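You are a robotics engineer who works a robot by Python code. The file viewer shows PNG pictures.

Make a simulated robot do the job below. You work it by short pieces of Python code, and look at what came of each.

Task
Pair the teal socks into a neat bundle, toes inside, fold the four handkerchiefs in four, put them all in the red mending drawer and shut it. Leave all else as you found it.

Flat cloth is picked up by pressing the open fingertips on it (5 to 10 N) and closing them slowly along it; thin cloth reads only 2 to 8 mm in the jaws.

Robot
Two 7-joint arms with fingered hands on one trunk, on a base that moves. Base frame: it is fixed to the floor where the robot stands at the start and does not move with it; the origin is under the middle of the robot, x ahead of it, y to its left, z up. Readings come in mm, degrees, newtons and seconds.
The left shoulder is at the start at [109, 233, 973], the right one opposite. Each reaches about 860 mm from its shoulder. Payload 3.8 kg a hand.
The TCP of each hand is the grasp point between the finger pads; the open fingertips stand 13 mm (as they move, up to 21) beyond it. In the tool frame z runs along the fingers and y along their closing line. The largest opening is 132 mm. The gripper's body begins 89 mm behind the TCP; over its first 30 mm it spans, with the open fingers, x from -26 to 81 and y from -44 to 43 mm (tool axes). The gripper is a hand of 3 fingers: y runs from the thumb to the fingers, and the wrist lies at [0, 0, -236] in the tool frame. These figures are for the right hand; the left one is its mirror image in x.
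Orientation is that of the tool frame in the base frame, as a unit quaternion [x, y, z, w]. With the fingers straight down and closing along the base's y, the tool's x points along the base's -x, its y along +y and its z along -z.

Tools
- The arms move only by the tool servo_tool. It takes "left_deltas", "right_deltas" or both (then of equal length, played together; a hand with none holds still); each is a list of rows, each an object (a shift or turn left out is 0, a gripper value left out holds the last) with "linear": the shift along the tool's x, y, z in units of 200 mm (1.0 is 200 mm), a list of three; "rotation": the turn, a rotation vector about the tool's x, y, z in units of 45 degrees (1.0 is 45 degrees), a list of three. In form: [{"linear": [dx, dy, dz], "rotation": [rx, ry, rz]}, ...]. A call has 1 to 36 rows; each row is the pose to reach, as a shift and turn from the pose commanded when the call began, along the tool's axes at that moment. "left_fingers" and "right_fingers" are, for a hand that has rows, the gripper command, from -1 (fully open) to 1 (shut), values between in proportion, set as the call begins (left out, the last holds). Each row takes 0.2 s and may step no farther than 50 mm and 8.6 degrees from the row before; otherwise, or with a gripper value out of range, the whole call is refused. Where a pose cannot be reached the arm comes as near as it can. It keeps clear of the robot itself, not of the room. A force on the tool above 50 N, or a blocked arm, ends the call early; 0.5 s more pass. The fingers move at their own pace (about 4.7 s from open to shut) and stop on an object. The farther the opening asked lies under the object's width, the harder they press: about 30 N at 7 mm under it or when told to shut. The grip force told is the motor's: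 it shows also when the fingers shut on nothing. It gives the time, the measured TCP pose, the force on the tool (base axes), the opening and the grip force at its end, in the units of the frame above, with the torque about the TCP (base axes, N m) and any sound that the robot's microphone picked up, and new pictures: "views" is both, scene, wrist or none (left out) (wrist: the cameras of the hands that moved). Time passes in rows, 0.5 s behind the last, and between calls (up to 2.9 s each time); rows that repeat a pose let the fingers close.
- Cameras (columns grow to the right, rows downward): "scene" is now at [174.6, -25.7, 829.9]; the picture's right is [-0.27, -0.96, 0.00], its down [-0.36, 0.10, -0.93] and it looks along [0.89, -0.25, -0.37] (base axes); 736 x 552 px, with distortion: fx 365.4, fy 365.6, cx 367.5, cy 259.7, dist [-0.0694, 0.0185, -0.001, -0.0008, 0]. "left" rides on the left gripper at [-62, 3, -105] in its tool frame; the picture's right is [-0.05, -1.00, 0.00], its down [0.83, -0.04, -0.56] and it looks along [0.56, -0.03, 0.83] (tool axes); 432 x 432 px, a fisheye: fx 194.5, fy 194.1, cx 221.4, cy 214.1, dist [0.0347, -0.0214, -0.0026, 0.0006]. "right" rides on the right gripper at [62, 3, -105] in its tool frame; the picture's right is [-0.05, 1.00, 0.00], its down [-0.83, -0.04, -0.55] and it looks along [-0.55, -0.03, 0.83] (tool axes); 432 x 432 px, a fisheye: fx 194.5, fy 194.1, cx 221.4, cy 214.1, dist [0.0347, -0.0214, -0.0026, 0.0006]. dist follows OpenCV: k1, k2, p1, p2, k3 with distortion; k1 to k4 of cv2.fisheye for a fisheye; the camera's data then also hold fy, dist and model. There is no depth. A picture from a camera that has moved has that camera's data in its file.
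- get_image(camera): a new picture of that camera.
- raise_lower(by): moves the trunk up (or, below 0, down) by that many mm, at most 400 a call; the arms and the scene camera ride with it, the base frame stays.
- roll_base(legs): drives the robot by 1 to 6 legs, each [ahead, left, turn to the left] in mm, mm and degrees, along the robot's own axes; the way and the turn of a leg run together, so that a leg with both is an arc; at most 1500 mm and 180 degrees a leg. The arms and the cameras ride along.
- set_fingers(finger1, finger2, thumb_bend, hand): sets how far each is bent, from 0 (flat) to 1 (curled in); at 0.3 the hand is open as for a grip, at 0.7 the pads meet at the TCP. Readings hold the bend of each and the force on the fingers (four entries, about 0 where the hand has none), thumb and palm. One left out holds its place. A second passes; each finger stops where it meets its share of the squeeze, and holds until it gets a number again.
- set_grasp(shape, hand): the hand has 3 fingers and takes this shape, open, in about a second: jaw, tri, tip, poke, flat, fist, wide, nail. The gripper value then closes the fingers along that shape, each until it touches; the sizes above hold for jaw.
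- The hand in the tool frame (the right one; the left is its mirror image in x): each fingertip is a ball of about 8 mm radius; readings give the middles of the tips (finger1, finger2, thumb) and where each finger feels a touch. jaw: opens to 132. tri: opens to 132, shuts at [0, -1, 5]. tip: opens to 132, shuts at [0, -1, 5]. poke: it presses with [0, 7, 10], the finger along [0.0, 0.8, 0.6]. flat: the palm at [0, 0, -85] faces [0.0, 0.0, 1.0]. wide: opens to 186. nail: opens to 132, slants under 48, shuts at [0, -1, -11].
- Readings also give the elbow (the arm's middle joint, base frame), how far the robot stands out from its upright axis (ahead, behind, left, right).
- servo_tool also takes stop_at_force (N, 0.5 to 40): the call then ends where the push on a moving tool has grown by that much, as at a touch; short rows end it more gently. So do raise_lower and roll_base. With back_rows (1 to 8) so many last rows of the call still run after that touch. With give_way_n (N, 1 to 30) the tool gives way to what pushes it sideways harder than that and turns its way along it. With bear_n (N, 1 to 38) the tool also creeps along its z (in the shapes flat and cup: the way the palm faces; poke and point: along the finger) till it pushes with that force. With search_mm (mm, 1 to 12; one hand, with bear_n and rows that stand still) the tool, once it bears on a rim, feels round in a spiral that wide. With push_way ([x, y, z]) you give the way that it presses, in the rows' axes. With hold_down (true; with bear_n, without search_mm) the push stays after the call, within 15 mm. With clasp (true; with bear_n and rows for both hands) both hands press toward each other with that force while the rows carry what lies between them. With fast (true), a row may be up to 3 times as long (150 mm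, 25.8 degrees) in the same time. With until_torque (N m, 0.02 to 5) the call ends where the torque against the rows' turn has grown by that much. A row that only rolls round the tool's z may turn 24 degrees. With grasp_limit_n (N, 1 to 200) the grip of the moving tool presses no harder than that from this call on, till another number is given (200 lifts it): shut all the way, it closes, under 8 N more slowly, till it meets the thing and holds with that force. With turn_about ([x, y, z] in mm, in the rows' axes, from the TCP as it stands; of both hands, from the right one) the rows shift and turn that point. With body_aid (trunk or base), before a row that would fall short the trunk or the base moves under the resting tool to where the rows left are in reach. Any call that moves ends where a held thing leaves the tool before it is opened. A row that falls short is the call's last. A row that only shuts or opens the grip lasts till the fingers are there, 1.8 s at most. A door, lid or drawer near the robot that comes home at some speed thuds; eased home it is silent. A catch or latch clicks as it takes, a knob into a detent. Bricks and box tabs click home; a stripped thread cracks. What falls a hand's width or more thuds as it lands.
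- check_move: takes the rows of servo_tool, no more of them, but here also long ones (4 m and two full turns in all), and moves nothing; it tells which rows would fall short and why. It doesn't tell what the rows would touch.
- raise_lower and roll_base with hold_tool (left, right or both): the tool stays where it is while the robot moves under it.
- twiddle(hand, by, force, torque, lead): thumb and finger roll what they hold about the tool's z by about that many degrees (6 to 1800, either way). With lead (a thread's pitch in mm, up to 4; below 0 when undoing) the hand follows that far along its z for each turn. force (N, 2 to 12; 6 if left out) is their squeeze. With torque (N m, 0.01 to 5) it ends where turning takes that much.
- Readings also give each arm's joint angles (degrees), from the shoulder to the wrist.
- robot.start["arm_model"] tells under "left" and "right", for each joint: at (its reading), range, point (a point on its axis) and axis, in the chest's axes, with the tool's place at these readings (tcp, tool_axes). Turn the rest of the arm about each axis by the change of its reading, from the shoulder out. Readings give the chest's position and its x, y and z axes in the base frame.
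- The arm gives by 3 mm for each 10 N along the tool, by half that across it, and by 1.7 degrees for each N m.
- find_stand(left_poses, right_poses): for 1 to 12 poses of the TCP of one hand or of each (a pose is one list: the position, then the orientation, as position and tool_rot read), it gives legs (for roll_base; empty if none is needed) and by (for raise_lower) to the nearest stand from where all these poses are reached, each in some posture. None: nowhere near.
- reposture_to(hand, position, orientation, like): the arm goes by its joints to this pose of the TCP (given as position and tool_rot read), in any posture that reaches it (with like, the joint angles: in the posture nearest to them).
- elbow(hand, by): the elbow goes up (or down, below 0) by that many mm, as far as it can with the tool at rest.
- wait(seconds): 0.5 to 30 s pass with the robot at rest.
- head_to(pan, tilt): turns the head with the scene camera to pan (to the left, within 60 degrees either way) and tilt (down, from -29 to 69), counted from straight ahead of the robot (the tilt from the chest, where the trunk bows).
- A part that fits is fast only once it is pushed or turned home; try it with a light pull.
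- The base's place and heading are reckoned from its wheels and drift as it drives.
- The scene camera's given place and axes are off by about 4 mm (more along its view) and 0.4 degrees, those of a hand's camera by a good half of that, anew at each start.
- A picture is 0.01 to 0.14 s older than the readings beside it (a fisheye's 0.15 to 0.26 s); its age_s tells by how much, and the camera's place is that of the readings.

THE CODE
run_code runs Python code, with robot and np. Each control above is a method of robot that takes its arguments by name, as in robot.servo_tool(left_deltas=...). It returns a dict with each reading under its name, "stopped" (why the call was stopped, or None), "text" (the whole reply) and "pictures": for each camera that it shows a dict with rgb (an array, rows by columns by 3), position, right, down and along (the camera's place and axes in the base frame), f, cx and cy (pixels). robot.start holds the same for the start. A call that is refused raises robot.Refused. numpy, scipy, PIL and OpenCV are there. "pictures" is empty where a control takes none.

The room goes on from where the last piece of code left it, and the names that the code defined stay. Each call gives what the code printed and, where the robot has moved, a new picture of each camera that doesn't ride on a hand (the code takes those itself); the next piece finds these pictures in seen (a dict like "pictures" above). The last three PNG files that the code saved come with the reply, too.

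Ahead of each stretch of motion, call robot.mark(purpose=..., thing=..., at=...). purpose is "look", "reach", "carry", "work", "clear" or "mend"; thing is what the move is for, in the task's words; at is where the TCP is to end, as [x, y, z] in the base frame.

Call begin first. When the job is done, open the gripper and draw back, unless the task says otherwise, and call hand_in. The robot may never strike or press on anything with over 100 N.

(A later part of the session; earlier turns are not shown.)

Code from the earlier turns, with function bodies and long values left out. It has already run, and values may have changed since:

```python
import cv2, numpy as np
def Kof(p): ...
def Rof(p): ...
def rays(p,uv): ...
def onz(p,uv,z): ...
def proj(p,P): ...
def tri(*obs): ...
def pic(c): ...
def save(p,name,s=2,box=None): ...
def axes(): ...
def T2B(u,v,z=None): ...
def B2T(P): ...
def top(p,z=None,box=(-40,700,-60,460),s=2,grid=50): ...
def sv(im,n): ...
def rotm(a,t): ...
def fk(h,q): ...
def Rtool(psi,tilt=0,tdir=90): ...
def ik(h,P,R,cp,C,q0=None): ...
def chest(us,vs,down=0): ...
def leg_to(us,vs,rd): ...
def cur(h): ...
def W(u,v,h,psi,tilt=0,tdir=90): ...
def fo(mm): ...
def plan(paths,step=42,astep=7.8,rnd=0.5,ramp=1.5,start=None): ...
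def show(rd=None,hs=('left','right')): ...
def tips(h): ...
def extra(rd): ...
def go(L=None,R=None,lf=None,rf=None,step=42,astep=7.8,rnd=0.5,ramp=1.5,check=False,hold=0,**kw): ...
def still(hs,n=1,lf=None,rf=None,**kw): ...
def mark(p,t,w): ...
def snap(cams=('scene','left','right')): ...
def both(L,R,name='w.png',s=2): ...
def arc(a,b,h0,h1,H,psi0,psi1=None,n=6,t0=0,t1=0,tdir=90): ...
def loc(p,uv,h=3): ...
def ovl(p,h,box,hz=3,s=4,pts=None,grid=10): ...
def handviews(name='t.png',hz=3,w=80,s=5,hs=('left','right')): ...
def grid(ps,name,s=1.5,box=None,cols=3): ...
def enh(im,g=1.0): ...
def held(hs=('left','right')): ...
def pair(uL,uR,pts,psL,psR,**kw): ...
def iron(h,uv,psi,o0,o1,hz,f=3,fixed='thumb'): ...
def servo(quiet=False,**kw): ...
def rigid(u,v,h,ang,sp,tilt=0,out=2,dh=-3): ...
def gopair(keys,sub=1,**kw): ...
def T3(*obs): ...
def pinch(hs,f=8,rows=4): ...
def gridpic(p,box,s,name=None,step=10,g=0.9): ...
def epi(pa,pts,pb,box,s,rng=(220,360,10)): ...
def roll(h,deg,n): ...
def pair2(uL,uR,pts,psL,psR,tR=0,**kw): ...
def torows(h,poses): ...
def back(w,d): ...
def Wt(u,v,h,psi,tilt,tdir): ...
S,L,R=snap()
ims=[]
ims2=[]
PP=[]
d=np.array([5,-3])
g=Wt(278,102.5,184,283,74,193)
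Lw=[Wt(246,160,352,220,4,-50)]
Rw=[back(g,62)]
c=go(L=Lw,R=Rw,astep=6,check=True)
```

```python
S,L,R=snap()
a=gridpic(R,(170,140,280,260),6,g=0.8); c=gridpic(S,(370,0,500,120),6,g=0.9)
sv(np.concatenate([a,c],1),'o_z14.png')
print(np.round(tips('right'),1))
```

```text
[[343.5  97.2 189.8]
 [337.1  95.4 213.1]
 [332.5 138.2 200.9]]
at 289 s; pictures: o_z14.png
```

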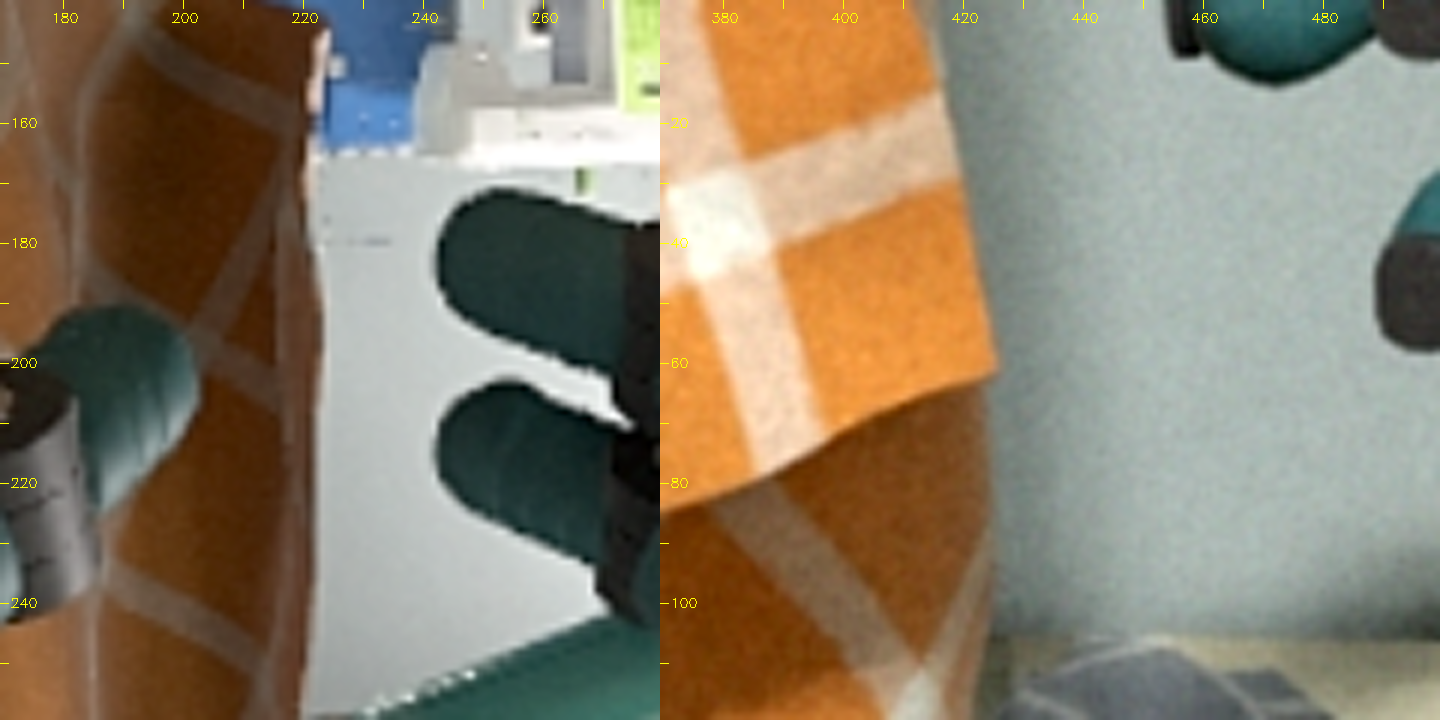

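```python
for y,x in ((182,221),(188,222.5),(194,223),(200,222.5)):
    print(y,T3((S,np.array((425,61))+d),(R,(x,y))))
for y,x in ((175,220),(180,220),(185,219)):
    print('cross',y,T3((S,np.array((380,36))+d),(R,(x,y))))
```

```text
182 (array([302.9, 107.3, 186. ]), [8.9, 8.9])
188 (array([303.1, 105.9, 188.8]), [11.1, 11.1])
194 (array([303.6, 105.3, 191.4]), [13.4, 13.4])
200 (array([304.4, 105.7, 193.7]), [15.8, 15.8])
cross 175 (array([276.7, 105. , 190.9]), [0.9, 0.9])
cross 180 (array([276.9, 104.7, 193.4]), [3.2, 3.2])
cross 185 (array([277.2, 105.4, 195.6]), [5.6, 5.6])
at 289 s; pictures: none, as the robot has not moved
```

```python
for y,x in ((150,222),(155,221.5),(160,221),(165,220.5),(170,220.5)):
    print(y,T3((S,np.array((425,61))+d),(R,(x,y))))
for y,x in ((170,220),(173,220)):
    print('cross',y,T3((S,np.array((380,36))+d),(R,(x,y))))
for y,x in ((140,223),(145,223),(150,223)):
    print('e1',y,T3((S,np.array((391,76))+d),(R,(x,y))))
for y,x in ((175,221),(180,221.5),(185,222)):
    print('e2',y,T3((S,np.array((418,22))+d),(R,(x,y))))
gridpic(R,(190,110,250,210),9,'o_z15.png',g=0.6)
```

```text
150 (array([303.5, 109.2, 172.3]), [3.5, 3.5])
155 (array([303.1, 109. , 174.4]), [1.5, 1.5])
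160 (array([302.9, 108.9, 176.5]), [0.4, 0.4])
165 (array([302.8, 108.8, 178.6]), [2.4, 2.4])
170 (array([302.7, 108.4, 180.8]), [4.3, 4.3])
cross 170 (array([276.7, 105.4, 188.4]), [1.4, 1.4])
cross 173 (array([276.7, 105.1, 189.9]), [0.1, 0.1])
e1 140 (array([284.5, 104.4, 164.2]), [4.8, 4.8])
e1 145 (array([284. , 103.7, 166.7]), [2.7, 2.7])
e1 150 (array([283.6, 103. , 169.2]), [0.6, 0.6])
e2 175 (array([296.8, 109.1, 192.6]), [3.1, 3.1])
e2 180 (array([296.8, 108.4, 194.9]), [1.1, 1.1])
e2 185 (array([296.8, 107.8, 197.1]), [1.0, 1.0])
at 289 s; pictures: o_z15.png
```

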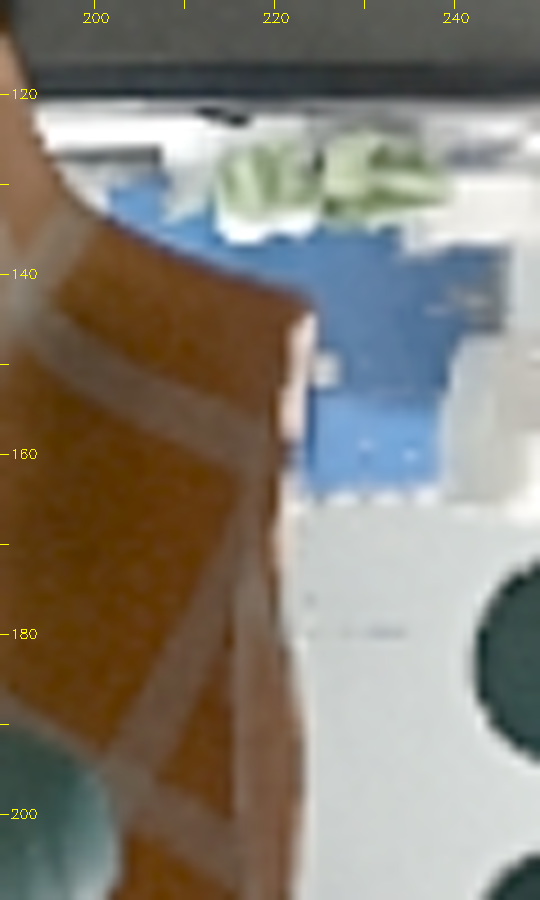

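```python
g=Wt(282.5,104,186,284,73,194)
mark('reach','orange handkerchief',g)
go(R=[g],step=16,quiet=True)
R1=pic('right')
mark('work','orange handkerchief',g)
still(['right'],1,rf=0)
S,L,R=snap()
a=gridpic(R1,(160,120,290,270),4,g=0.6); a2=gridpic(R,(160,120,290,270),4,g=0.6); b=gridpic(S,(350,0,480,150),4,g=0.8)
sv(np.concatenate([a,a2,b],1),'o_z16.png')
tl,tr=np.mean(tips('left'),0),np.mean(tips('right'),0); print(tl,tr,np.linalg.norm(tl-tr))
```

```text
r uvh [287.4 105.5 187.6] psi 284 tilt 73 open 0.0 grip 29.3 F [0.3, 0.7, 1.0] q [79, 60, -88, 97, -7, 46, -17]
  t 293.4 stopped None chest z 1177.9
[245.7 159.5 353.2] [283.3 103.8 186.4] 179.91299793880177
at 294 s; pictures: scene, o_z16.png
```

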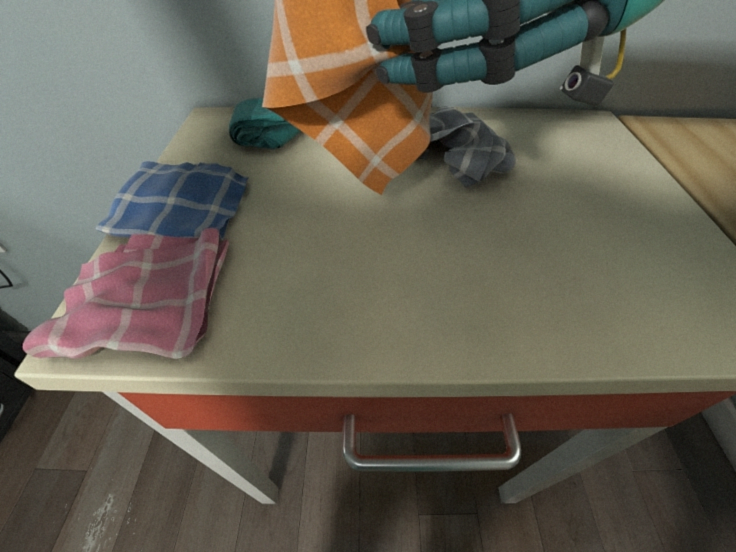

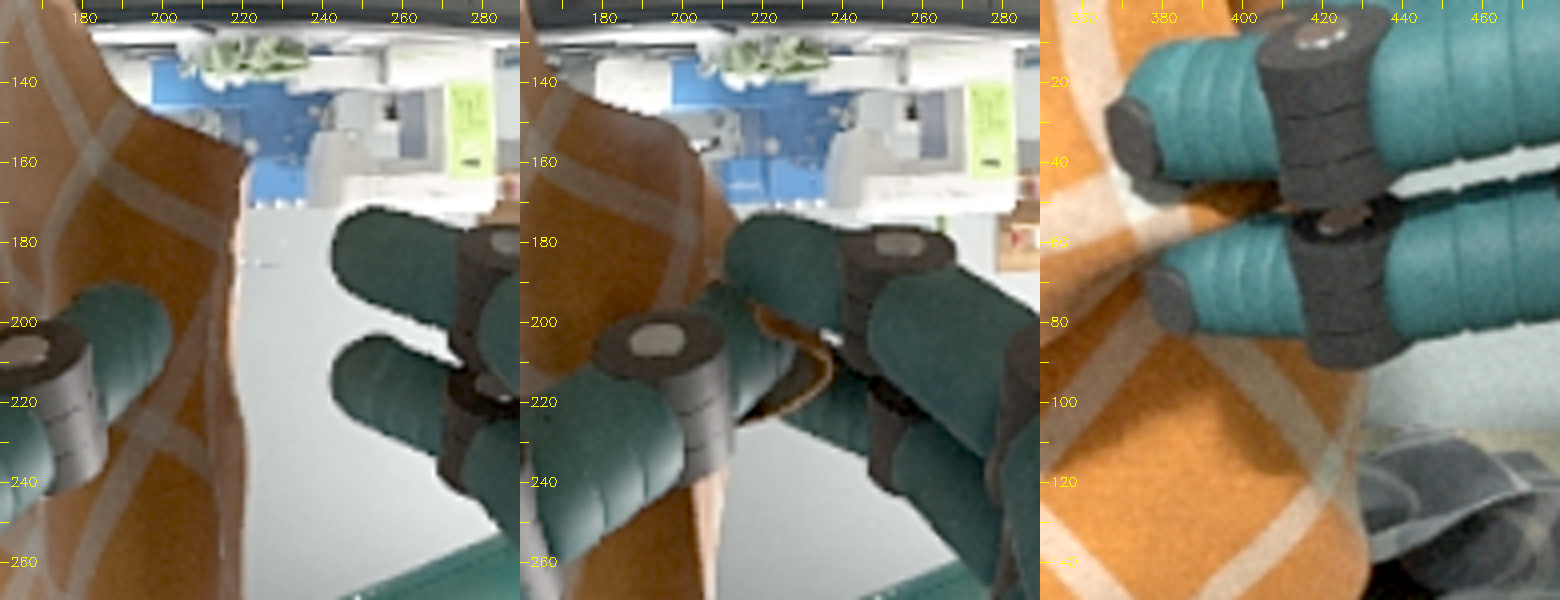

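```python
Lw=[];Rw=[]
for pl,vec,psl,psr,tr_ in (((232,132,348),(108,-35,-150),238,281,54),((215,98,330),(165,-15,-95),254,276,32),((204,68,287),(191,-4,-34),265,272,12),((200,54,254),(195,0,2),270,270,3)):
    Lw.append(Wt(*pl,psl,3,psl-270)); Rw.append(Wt(*(np.array(pl)+vec),psr,tr_,psr-90))
c=go(L=Lw,R=Rw,step=30,check=True)
if 'every row is in reach' in c['text']:
    mark('work','orange handkerchief',Rw[-1])
    go(L=Lw,R=Rw,step=30); held()
    S,L,R=snap(); both(L,R,'o_both17.png')
```

```text
11 rows: every row is in reach
left fingertips at the last pose, as now bent (base frame): [[531.0, -45.0, 1033.0], [530.0, -70.0, 1032.0], [531.0, -57.0, 1035.0]]
right fingertips at the last pose, as now bent (base frame): [[585.0, -257.0, 1034.0], [574.0, -235.0, 1035.0], [586.0, -244.0, 1035.0]]
l uvh [200.3  54.5 259.3] psi 270 tilt 3 open 0.0 grip 30.2 F [0.9, 0.1, -0.5] q [103, 54, -72, 119, -76, 86, 88]
r uvh [395.3  54.  261.3] psi 270 tilt 3 open 0.0 grip 29.9 F [-0.4, 0.1, 0.5] q [144, 59, -126, 123, -54, 53, 64]
  t 298.1 stopped None chest z 1178.0
at 299 s; pictures: scene, o_both17.png
```

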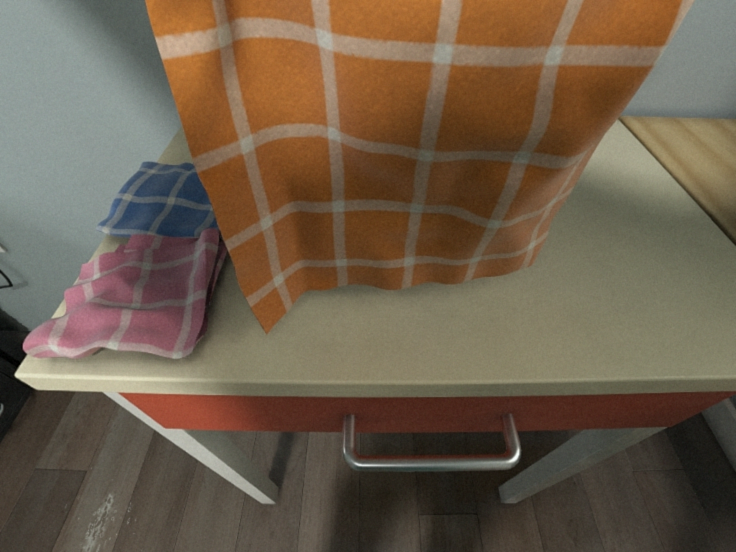

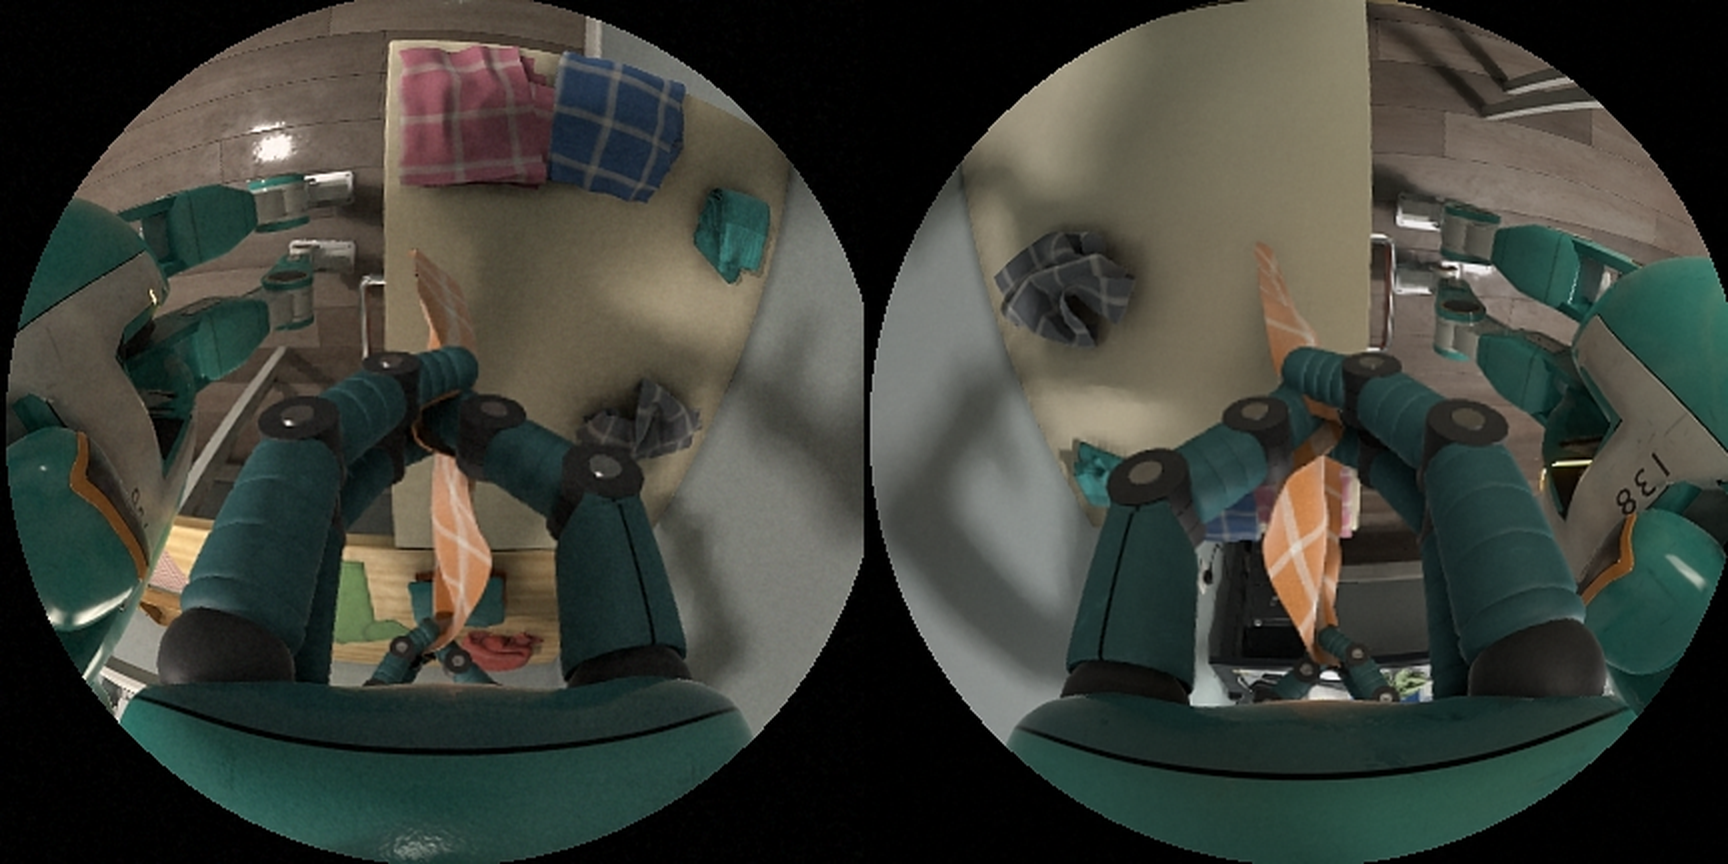

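```python
S,L,R=snap()
print('D',T3((S,(268,333)),(L,(207,125))),'C',T3((S,(531,267)),(R,(197,122))))
save(S,'o_s17.png',1.5)
```

```text
D (array([196.3,  28. ,  18.1]), [3.2, 3.2]) C (array([407.4,  94. ,  16.1]), [3.2, 3.2])
at 300 s; pictures: o_s17.png
```

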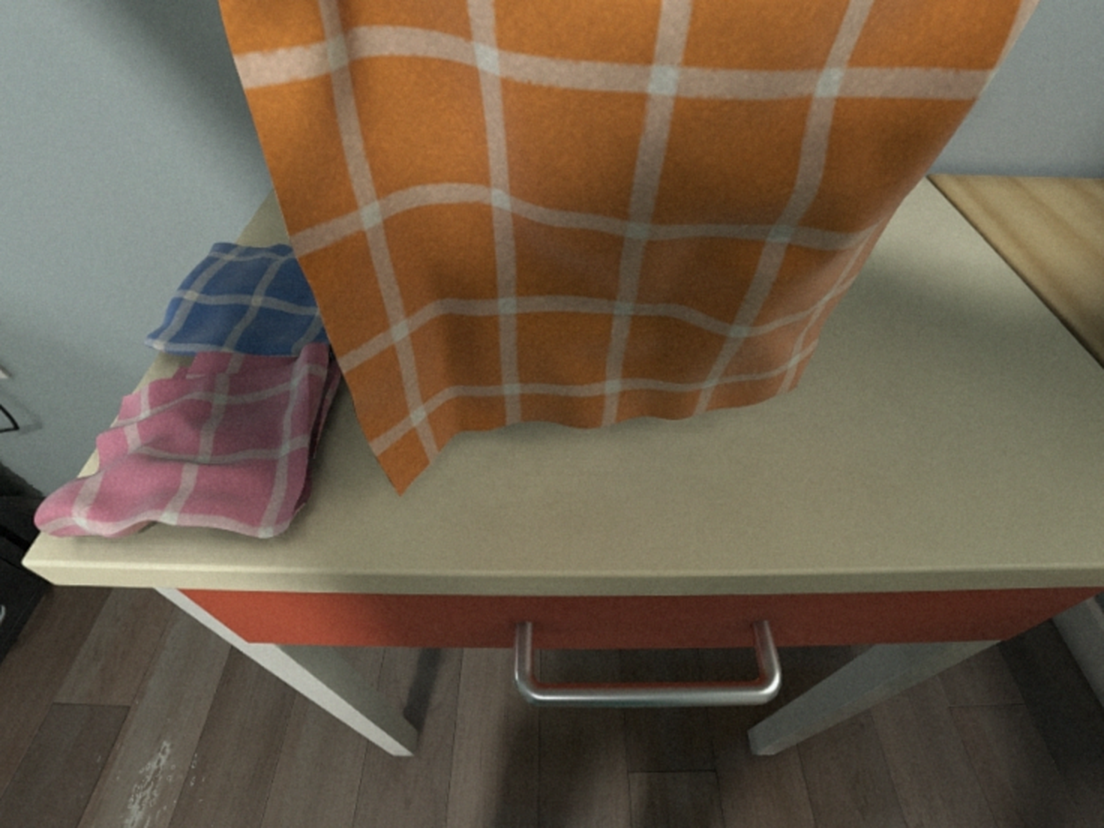

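```python
def duo(uL,uR,pts,psL=270,psR=270,dh=-2):
    """pts: (v,h of the fingertips,tilt away from the robot)"""
    return dict(L=[Wt(uL,v,h+dh,psL,abs(t),90 if t>=0 else 270) for v,h,t in pts],R=[Wt(uR,v,h,psR,abs(t),90 if t>=0 else 270) for v,h,t in pts])
D=duo(197,398,[(62,240,0),(95,224,0),(140,190,0),(178,145,0),(196,108,0)])
c=go(**D,step=22,check=True)
if 'every row is in reach' in c['text']:
    mark('work','orange handkerchief',D['R'][-1])
    go(**D,step=22); held()
    S,L,R=snap(); both(L,R,'o_both18.png'); sv(ovl(S,None,(140,460,0,240),3,3),'o_top18.png')
```

```text
12 rows: every row is in reach
left fingertips at the last pose, as now bent (base frame): [[665.0, -3.0, 884.0], [666.0, -28.0, 882.0], [666.0, -16.0, 886.0]]
right fingertips at the last pose, as now bent (base frame): [[723.0, -222.0, 887.0], [712.0, -200.0, 886.0], [723.0, -209.0, 888.0]]
l uvh [196.5 196.2 110.3] psi 270 tilt 0 open 0.0 grip 30.4 F [0.4, -0.1, -0.1] q [92, 39, -82, 85, -90, 79, 65]
r uvh [398.4 195.7 112.4] psi 270 tilt 0 open 0.0 grip 29.9 F [-0.1, -0.1, 0.6] q [118, 41, -126, 89, -58, 50, 51]
  t 302.6 stopped None chest z 1178.0
at 303 s; pictures: scene, o_both18.png, o_top18.png
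```

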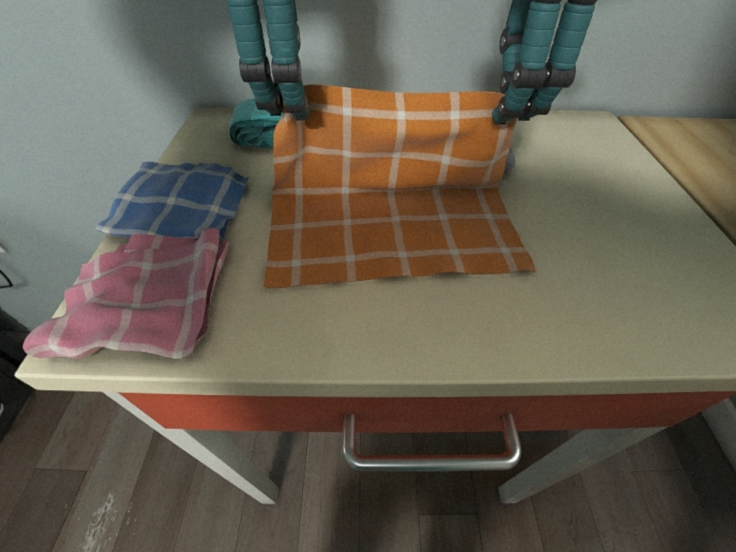

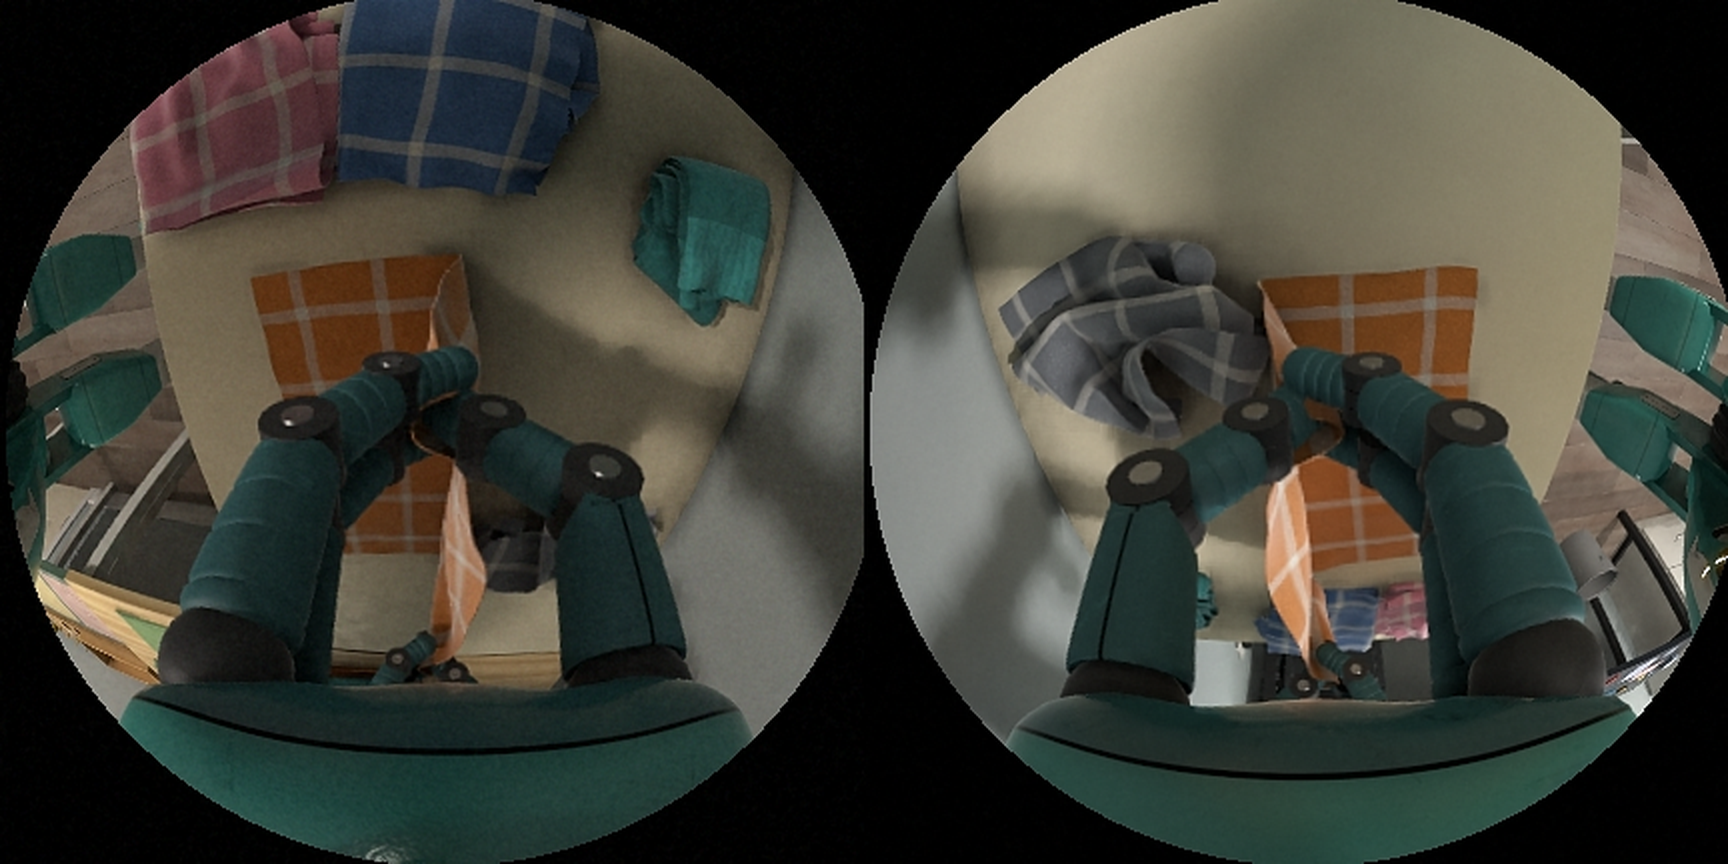

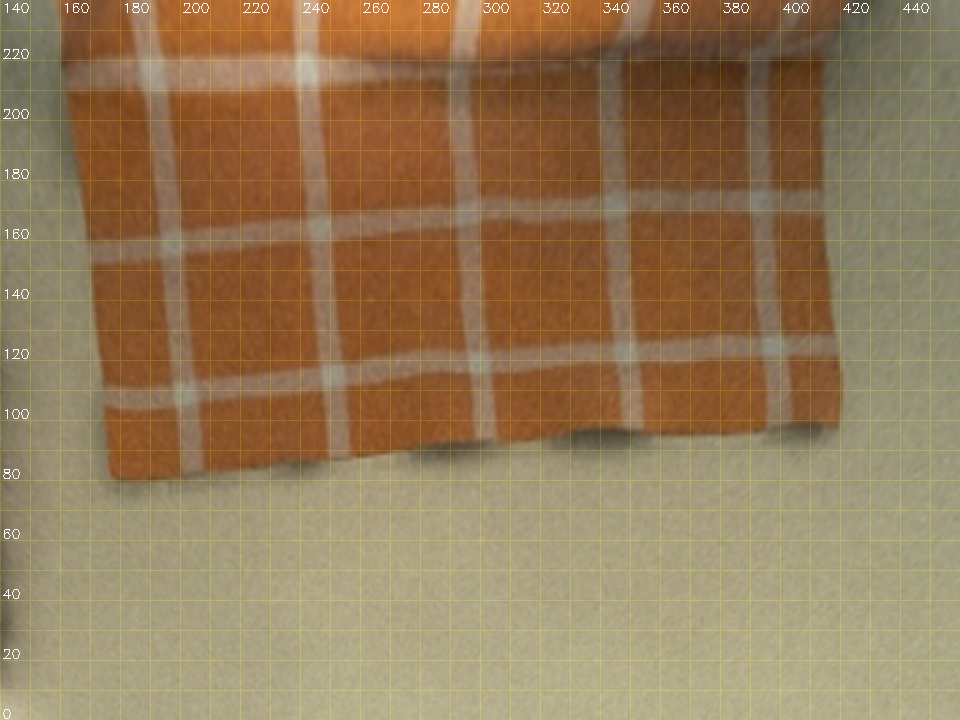

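```python
print(loc(L,(125.5,139),2),loc(R,(307,134),2))
pts=[(168,92,8,0.4),(138,65,17,0.8),(116,36,25,1),(106,17,28,1)]
Lw=[Wt(196.5-2*k,v,h-2,270+4*k,t,90+4*k) for v,h,t,k in pts]
Rw=[Wt(398.4+2*k,v+13*k,h,270+4*k,t,90+4*k) for v,h,t,k in pts]
c=go(L=Lw,R=Rw,step=[22,22,20,12],check=True)
if 'every row is in reach' in c['text']:
    mark('work','orange handkerchief',Rw[-1])
    go(L=Lw,R=Rw,step=[22,22,20,12]); held()
    S,L,R=snap(); both(L,R,'o_both19.png'); handviews('o_hv19.png',3,80,4)
```

```text
[[176.8  84.9]] [[422.8  97.2]]
9 rows: every row is in reach
left fingertips at the last pose, as now bent (base frame): [[576.0, -27.0, 796.0], [580.0, -51.0, 791.0], [577.0, -39.0, 797.0]]
right fingertips at the last pose, as now bent (base frame): [[650.0, -244.0, 796.0], [638.0, -223.0, 793.0], [648.0, -232.0, 799.0]]
l uvh [196.2 103.1  20.2] psi 274 tilt 27 open 0.0 grip 29.7 F [1.2, 0.3, 0.3] q [82, 39, -98, 120, -141, 80, 115]
r uvh [400.5 116.4  22.1] psi 274 tilt 28 open 0.0 grip 30.3 F [-0.3, 0.7, 0.6] q [102, 45, -124, 124, -146, 57, 123]
  t 305.0 stopped None chest z 1177.3
at 305 s; pictures: scene, o_both19.png, o_hv19.png
```

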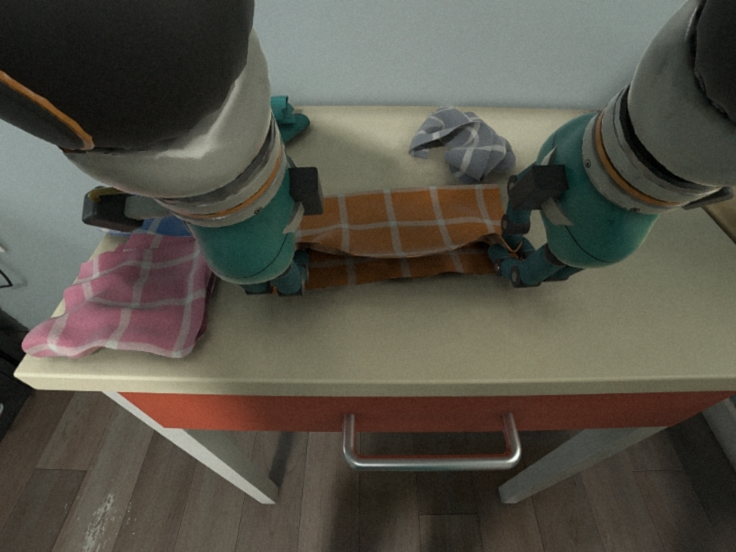

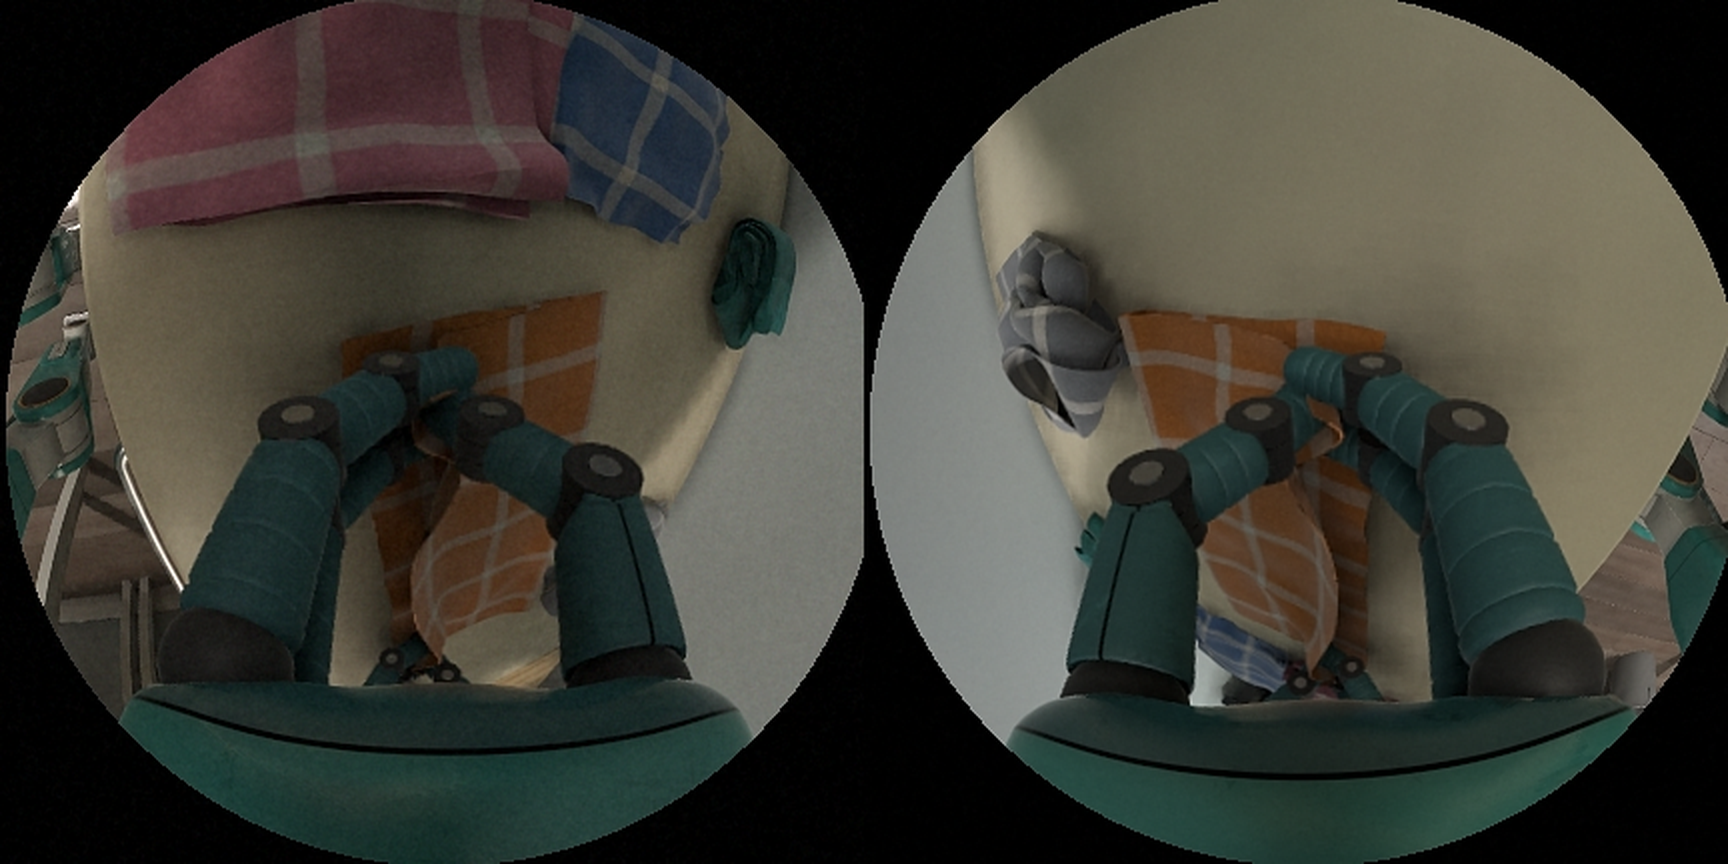

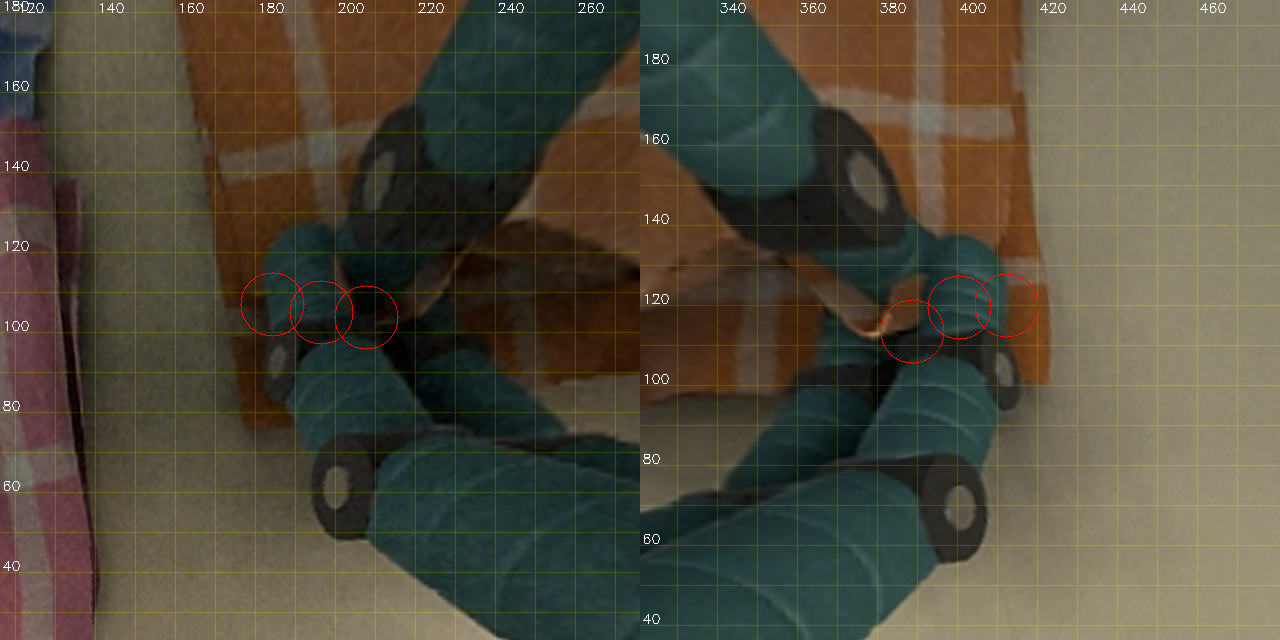

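```python
Lw=[Wt(194.5,105,22,274,28,94),Wt(197,99,48,278,22,94)]
Rw=[Wt(400.4,118,24,274,28,94),Wt(398,112,50,278,22,94)]
mark('clear','orange handkerchief',Rw[-1])
go(L=Lw,R=Rw,step=[1.6,14],lf=33,rf=33,ramp=1)
S,L,R=snap(); both(L,R,'o_both20.png'); handviews('o_hv20.png',3,80,4); sv(ovl(S,None,(140,460,20,260),4,3),'o_top20.png')
```

```text
l uvh [196.6  96.3  52.1] psi 279 tilt 22 open 32.8 grip 0.0 F [1.0, 0.7, 0.1] q [85, 42, -92, 122, -130, 80, 115]
r uvh [397.9 110.1  54.5] psi 278 tilt 22 open 35.7 grip 0.1 F [-0.1, 0.4, 0.6] q [111, 46, -126, 125, -132, 49, 113]
  t 307.2 stopped None chest z 1176.8
at 307 s; pictures: scene, o_both20.png, o_hv20.png, o_top20.png
```

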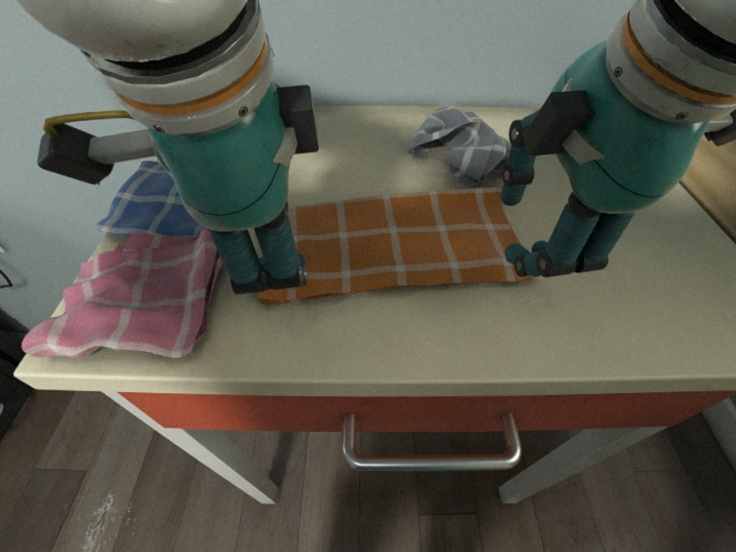

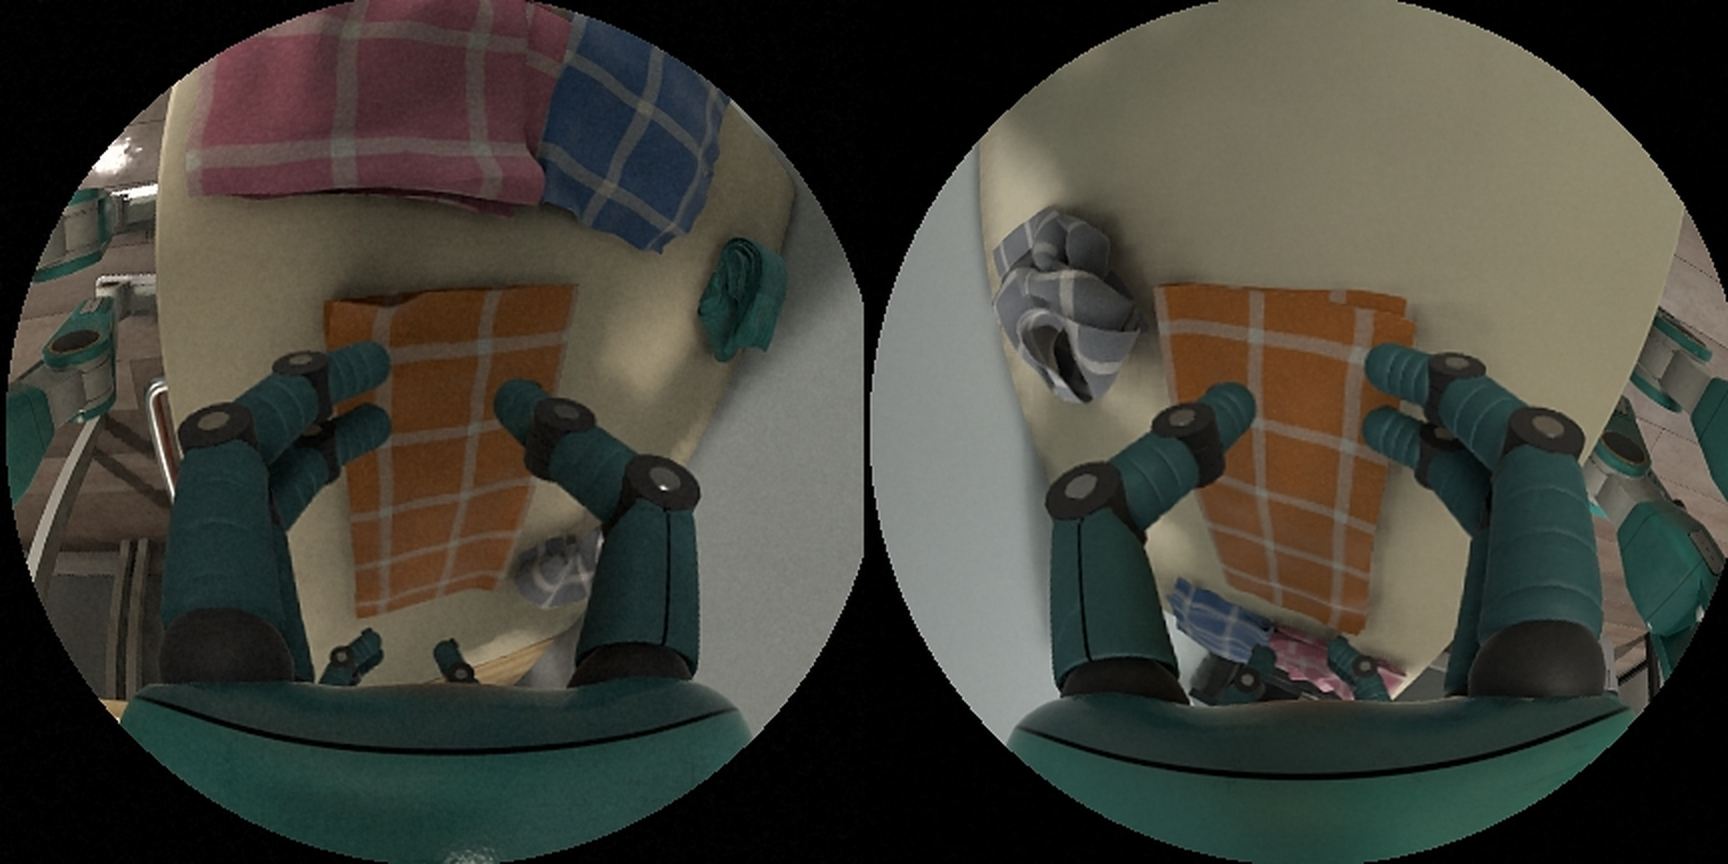

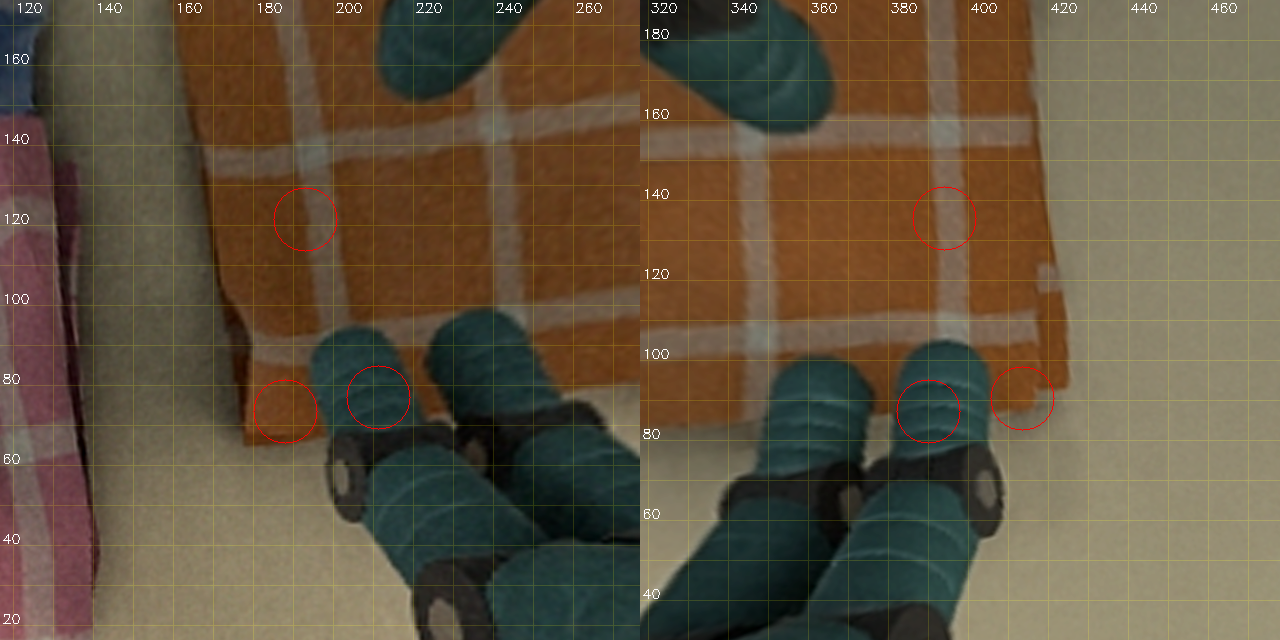

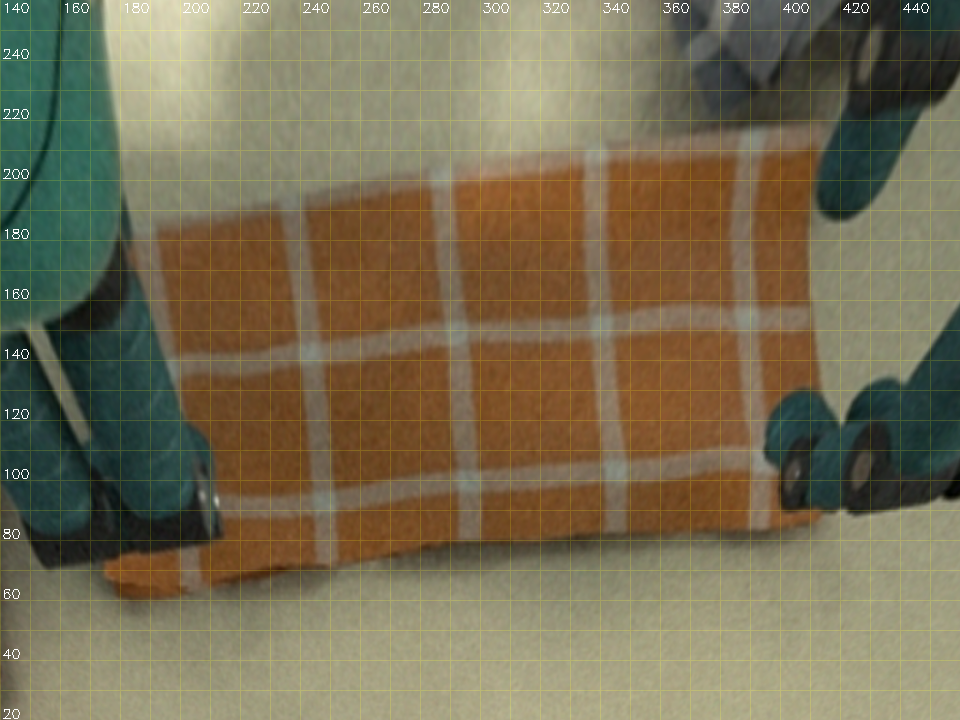

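```python
a=W(296,90,46,360,2.5,92); b=W(292,188,50,364,2.5,272)
Lw=[W(240,88,62,320,11,94),a]; Rw=[W(352,165,66,322,10,110),b]
c=go(L=Lw,R=Rw,check=True)
if 'every row is in reach' in c['text']:
    mark('reach','orange handkerchief',a)
    go(L=Lw,R=Rw)
    handviews('o_hv21.png',4,80,4)
```

```text
13 rows: every row is in reach
left fingertips at the last pose, as now bent (base frame): [[586.0, -167.0, 819.0], [609.0, -161.0, 820.0], [584.0, -115.0, 820.0]]
right fingertips at the last pose, as now bent (base frame): [[703.0, -130.0, 822.0], [681.0, -138.0, 823.0], [675.0, -86.0, 824.0]]
l uvh [295.7  90.1  46.4] psi 0 tilt 3 open 32.8 grip 0.0 F [0.9, 0.0, 0.3] q [69, 21, -64, 96, -120, 97, 173]
r uvh [292.4 188.3  50.1] psi 4 tilt 3 open 35.7 grip 0.0 F [-0.2, -0.1, 0.4] q [104, 26, -110, 75, -69, 59, -33]
  t 310.2 stopped None chest z 1177.7
at 310 s; pictures: scene, o_hv21.png
```

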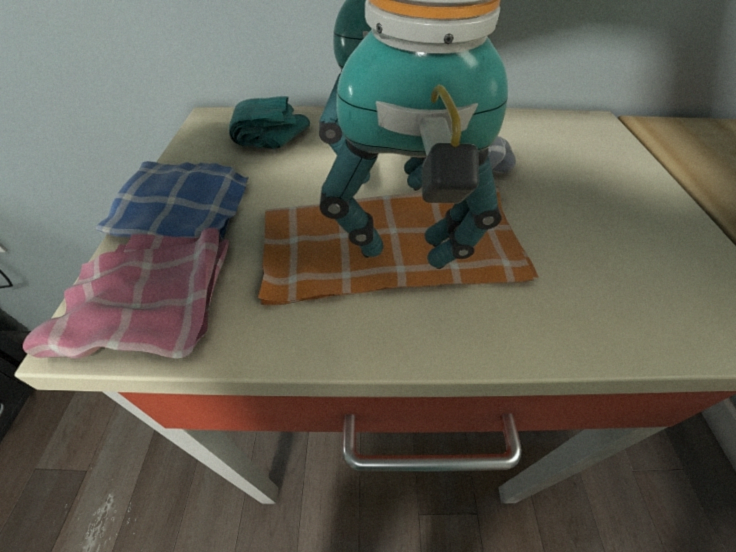

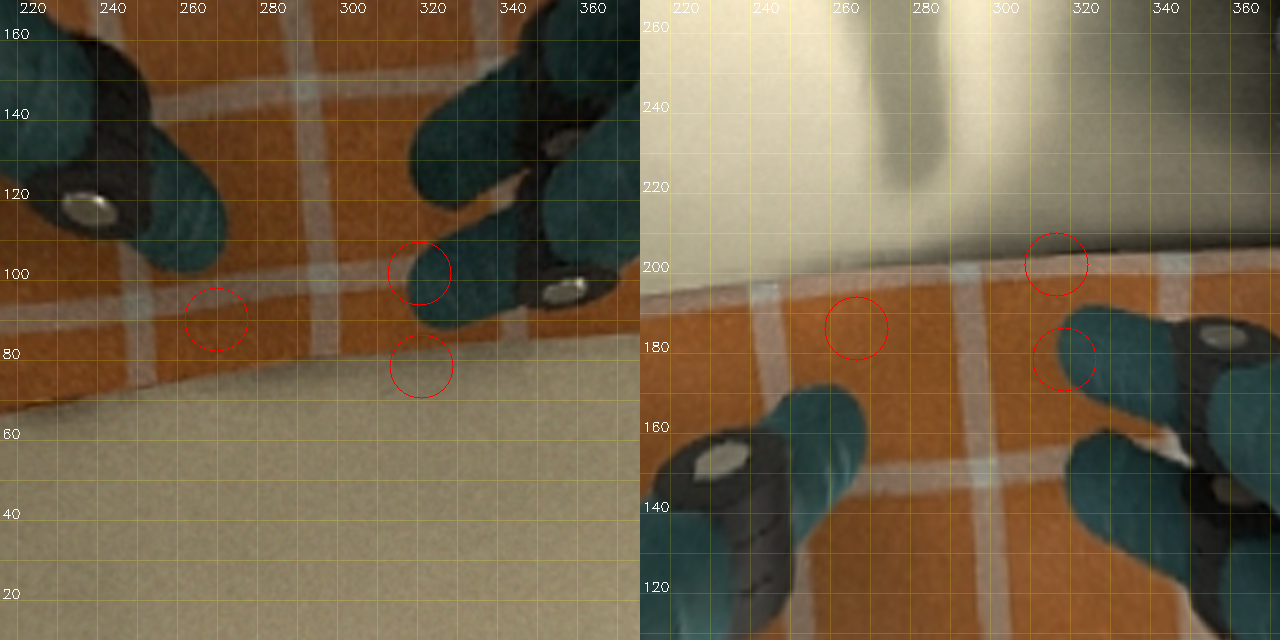

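```python
a=W(297.5,99,19,360,3,91); b=W(295.5,187,22,363,3,271)
mark('reach','orange handkerchief',a)
go(L=[a],R=[b],step=14,quiet=True)
mark('work','orange handkerchief',a)
ps=pinch(['left','right'],9)
grid(ps,'o_pinch.png',2,(90,100,350,300),2)
```

```text
l uvh [298.6 100.3  12.7] psi 360 tilt 3 open 1.7 grip 29.6 F [1.7, 0.7, 7.5] q [67, 20, -66, 92, -123, 92, 170]
r uvh [295.6 186.4  15.3] psi 3 tilt 3 open 13.3 grip 29.3 F [-1.7, -1.1, 9.0] q [100, 24, -111, 72, -71, 57, -33]
  t 315.4 stopped None chest z 1177.7
at 316 s; pictures: scene, o_pinch.png
```

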